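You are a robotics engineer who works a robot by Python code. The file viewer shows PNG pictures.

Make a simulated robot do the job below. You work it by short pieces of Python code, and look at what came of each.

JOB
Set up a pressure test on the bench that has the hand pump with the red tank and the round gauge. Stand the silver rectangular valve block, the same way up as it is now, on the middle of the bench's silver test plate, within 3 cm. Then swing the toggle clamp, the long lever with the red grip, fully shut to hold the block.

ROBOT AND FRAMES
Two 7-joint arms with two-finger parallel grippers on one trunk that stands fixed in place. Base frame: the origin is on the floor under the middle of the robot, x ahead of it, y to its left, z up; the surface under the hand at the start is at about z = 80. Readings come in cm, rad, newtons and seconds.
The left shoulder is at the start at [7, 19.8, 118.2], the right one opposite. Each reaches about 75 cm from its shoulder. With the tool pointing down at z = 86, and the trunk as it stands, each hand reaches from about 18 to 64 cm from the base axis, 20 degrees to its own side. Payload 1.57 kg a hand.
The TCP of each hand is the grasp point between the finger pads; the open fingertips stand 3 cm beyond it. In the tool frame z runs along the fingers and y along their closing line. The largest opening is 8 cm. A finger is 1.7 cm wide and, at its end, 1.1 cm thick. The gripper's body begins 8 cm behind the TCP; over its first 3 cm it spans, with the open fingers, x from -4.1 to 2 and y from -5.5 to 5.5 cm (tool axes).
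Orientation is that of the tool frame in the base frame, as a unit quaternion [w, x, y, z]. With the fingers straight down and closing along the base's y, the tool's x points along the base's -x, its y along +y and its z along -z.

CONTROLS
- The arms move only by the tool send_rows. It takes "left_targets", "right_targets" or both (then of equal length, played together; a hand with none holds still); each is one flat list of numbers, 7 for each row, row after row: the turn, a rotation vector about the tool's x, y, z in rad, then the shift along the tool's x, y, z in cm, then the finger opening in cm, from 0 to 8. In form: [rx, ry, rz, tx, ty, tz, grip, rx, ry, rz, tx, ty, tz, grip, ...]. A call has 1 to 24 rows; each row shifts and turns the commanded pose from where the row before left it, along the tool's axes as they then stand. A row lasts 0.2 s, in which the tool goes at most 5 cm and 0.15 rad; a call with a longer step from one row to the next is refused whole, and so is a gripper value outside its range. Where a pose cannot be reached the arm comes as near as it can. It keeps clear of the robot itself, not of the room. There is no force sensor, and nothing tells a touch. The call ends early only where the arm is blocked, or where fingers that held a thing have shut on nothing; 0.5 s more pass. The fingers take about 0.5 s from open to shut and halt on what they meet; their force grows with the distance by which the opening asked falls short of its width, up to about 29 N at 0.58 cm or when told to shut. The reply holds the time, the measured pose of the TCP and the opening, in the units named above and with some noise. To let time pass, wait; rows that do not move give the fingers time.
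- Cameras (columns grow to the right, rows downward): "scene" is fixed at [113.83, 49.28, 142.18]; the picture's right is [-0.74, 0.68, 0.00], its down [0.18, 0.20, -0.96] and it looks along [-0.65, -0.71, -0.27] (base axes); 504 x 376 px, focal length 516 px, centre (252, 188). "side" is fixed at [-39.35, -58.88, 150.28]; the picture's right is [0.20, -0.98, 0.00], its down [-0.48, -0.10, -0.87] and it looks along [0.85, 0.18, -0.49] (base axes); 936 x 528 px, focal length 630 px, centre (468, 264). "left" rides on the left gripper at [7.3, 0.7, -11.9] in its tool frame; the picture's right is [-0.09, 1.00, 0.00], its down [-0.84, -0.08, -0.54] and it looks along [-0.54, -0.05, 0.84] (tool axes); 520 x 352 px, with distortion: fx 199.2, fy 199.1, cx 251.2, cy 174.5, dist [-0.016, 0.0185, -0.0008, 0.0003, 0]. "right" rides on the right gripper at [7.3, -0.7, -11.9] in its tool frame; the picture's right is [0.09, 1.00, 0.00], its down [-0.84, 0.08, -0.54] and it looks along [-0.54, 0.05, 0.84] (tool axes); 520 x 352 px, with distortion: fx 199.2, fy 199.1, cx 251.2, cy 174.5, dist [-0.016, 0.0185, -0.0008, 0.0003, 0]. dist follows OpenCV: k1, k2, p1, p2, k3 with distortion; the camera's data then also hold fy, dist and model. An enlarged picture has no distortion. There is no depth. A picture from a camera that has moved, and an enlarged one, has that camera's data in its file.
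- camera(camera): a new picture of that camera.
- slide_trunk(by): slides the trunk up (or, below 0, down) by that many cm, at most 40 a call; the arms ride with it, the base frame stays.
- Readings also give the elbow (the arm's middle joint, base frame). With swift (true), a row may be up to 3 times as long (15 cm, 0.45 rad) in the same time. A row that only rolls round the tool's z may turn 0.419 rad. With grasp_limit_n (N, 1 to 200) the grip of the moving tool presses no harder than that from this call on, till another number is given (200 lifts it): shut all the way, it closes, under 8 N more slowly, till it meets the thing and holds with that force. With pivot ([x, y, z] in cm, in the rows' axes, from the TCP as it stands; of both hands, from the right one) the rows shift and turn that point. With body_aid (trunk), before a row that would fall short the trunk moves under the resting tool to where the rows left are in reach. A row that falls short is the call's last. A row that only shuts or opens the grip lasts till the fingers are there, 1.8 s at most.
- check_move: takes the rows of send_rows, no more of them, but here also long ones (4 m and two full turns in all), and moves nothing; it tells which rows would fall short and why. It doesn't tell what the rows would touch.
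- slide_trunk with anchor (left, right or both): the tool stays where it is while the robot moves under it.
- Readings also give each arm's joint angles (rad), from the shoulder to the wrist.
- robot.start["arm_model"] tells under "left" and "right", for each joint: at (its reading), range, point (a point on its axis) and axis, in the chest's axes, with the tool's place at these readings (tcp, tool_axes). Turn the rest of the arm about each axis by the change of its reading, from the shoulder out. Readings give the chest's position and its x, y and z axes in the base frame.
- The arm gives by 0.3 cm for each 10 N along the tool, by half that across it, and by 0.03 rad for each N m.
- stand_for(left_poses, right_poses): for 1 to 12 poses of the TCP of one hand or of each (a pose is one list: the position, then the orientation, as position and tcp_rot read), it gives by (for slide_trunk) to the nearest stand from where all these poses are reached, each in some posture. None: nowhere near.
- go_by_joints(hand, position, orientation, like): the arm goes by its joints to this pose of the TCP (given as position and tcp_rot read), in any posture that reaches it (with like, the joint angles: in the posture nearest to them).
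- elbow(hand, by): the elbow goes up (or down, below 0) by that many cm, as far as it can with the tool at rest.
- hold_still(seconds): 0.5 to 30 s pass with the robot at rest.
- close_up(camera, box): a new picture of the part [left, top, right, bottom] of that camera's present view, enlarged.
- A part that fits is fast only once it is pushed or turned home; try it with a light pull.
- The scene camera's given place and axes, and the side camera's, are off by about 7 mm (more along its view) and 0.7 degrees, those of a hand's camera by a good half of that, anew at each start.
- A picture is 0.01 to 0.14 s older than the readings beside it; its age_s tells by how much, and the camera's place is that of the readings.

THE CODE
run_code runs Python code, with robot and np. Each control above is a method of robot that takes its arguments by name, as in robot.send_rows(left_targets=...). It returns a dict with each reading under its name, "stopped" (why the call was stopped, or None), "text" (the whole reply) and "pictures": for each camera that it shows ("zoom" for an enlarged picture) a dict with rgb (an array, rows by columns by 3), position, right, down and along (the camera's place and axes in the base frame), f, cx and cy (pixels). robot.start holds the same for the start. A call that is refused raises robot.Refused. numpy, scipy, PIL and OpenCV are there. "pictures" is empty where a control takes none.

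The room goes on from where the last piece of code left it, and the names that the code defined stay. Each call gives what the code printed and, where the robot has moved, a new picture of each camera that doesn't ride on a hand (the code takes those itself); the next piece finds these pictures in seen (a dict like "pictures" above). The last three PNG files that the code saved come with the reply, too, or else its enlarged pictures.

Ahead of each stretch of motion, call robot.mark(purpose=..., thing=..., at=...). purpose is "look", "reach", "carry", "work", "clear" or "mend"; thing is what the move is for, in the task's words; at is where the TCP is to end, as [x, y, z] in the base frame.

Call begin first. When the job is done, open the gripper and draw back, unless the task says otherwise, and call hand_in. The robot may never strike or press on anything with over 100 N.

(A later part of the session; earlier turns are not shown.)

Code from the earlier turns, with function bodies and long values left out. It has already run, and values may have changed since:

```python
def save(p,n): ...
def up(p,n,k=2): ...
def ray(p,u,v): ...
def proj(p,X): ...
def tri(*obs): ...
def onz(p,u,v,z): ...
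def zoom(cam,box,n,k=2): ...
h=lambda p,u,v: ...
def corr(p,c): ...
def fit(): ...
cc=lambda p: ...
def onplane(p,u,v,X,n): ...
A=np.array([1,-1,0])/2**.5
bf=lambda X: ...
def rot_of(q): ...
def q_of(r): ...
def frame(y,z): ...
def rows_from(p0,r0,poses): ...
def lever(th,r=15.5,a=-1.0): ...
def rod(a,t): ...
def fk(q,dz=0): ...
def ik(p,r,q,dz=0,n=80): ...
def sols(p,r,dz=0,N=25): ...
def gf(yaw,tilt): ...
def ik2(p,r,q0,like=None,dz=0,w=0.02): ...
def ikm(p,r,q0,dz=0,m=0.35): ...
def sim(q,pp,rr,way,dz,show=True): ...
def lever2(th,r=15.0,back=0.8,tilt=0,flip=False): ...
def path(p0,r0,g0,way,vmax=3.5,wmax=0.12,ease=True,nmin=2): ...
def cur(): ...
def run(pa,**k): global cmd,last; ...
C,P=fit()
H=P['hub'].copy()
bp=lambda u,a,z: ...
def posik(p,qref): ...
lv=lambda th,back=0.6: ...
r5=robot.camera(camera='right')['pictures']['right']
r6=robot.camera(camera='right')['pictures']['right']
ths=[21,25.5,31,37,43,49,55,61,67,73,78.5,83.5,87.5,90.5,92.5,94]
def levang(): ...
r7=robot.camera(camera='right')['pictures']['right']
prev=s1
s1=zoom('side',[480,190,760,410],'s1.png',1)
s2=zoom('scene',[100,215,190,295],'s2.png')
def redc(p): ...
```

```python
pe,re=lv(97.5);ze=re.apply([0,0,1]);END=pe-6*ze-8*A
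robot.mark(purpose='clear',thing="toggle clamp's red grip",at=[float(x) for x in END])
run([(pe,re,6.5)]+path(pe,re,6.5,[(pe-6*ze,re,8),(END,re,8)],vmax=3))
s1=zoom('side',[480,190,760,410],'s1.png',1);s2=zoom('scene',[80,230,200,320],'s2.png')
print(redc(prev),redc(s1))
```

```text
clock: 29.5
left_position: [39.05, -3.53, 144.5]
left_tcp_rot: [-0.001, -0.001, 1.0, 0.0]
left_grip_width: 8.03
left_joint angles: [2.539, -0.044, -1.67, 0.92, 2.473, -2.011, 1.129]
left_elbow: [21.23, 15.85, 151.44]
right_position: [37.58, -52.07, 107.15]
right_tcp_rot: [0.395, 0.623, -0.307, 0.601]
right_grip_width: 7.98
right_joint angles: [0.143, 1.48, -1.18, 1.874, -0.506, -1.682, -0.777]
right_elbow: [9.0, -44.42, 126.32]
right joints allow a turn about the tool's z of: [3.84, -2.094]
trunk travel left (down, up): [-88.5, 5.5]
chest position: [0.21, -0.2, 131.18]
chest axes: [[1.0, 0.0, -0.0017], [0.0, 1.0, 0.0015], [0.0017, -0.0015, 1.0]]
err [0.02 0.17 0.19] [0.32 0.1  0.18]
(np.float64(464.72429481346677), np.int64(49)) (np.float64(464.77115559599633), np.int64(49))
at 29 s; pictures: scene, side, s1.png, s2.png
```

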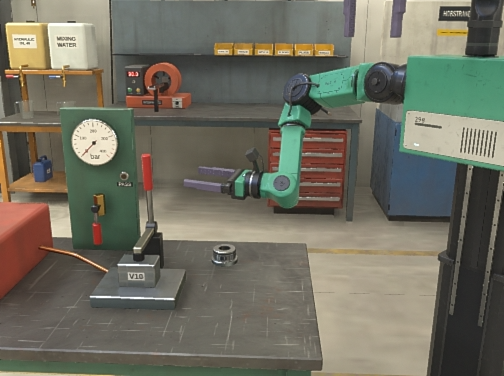

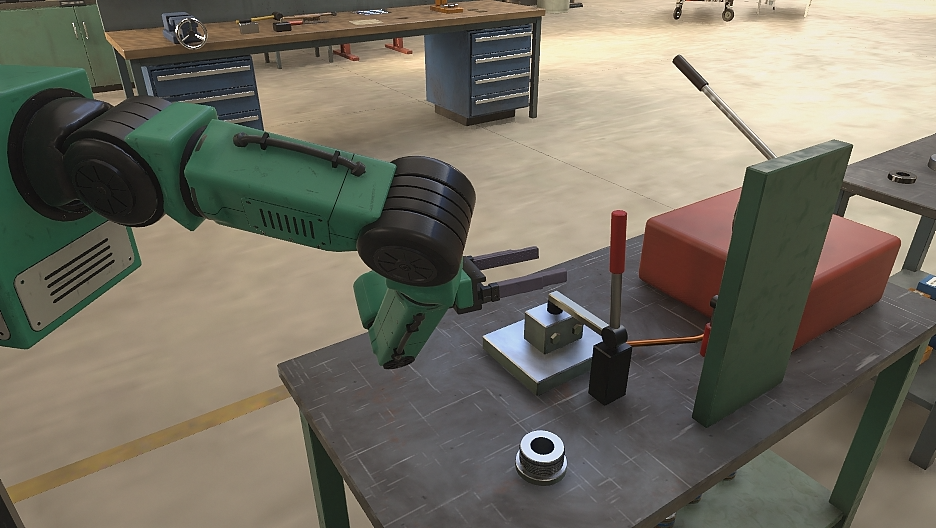

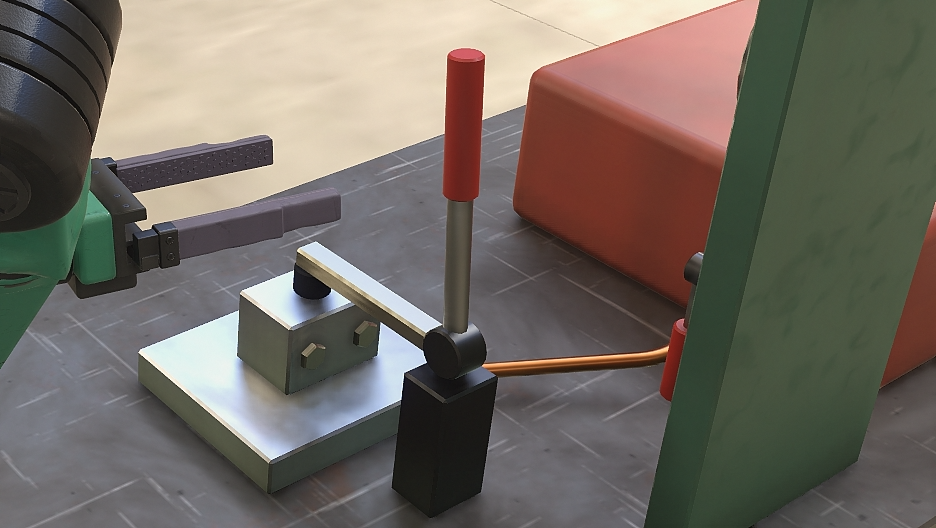

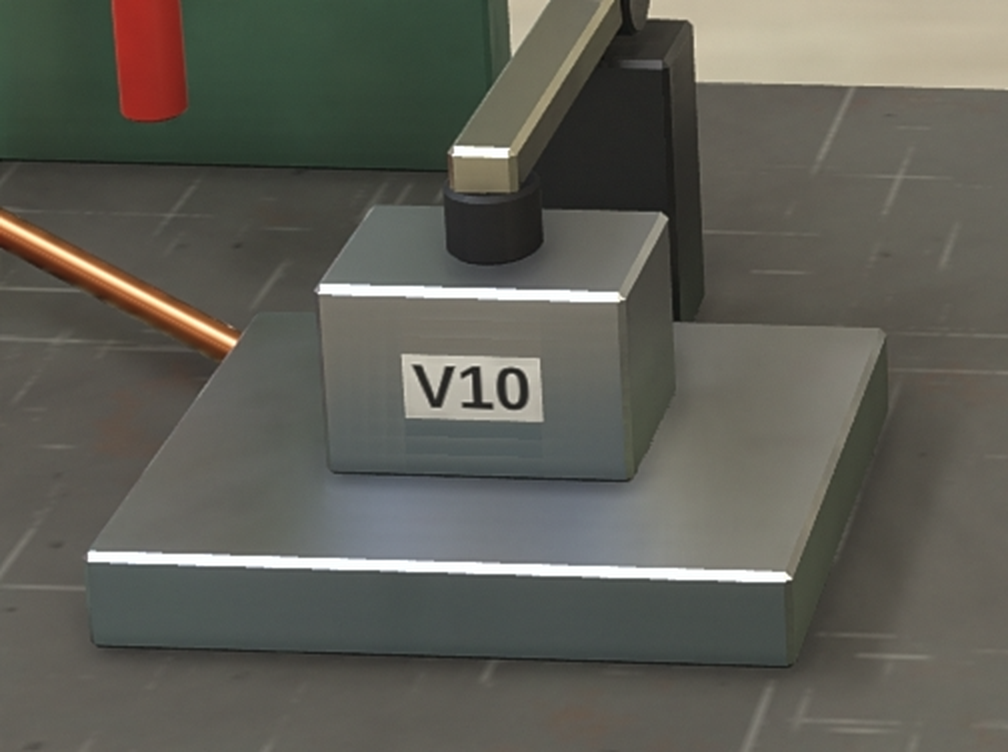

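Request:
hand_in()

```text
Handed in.
```

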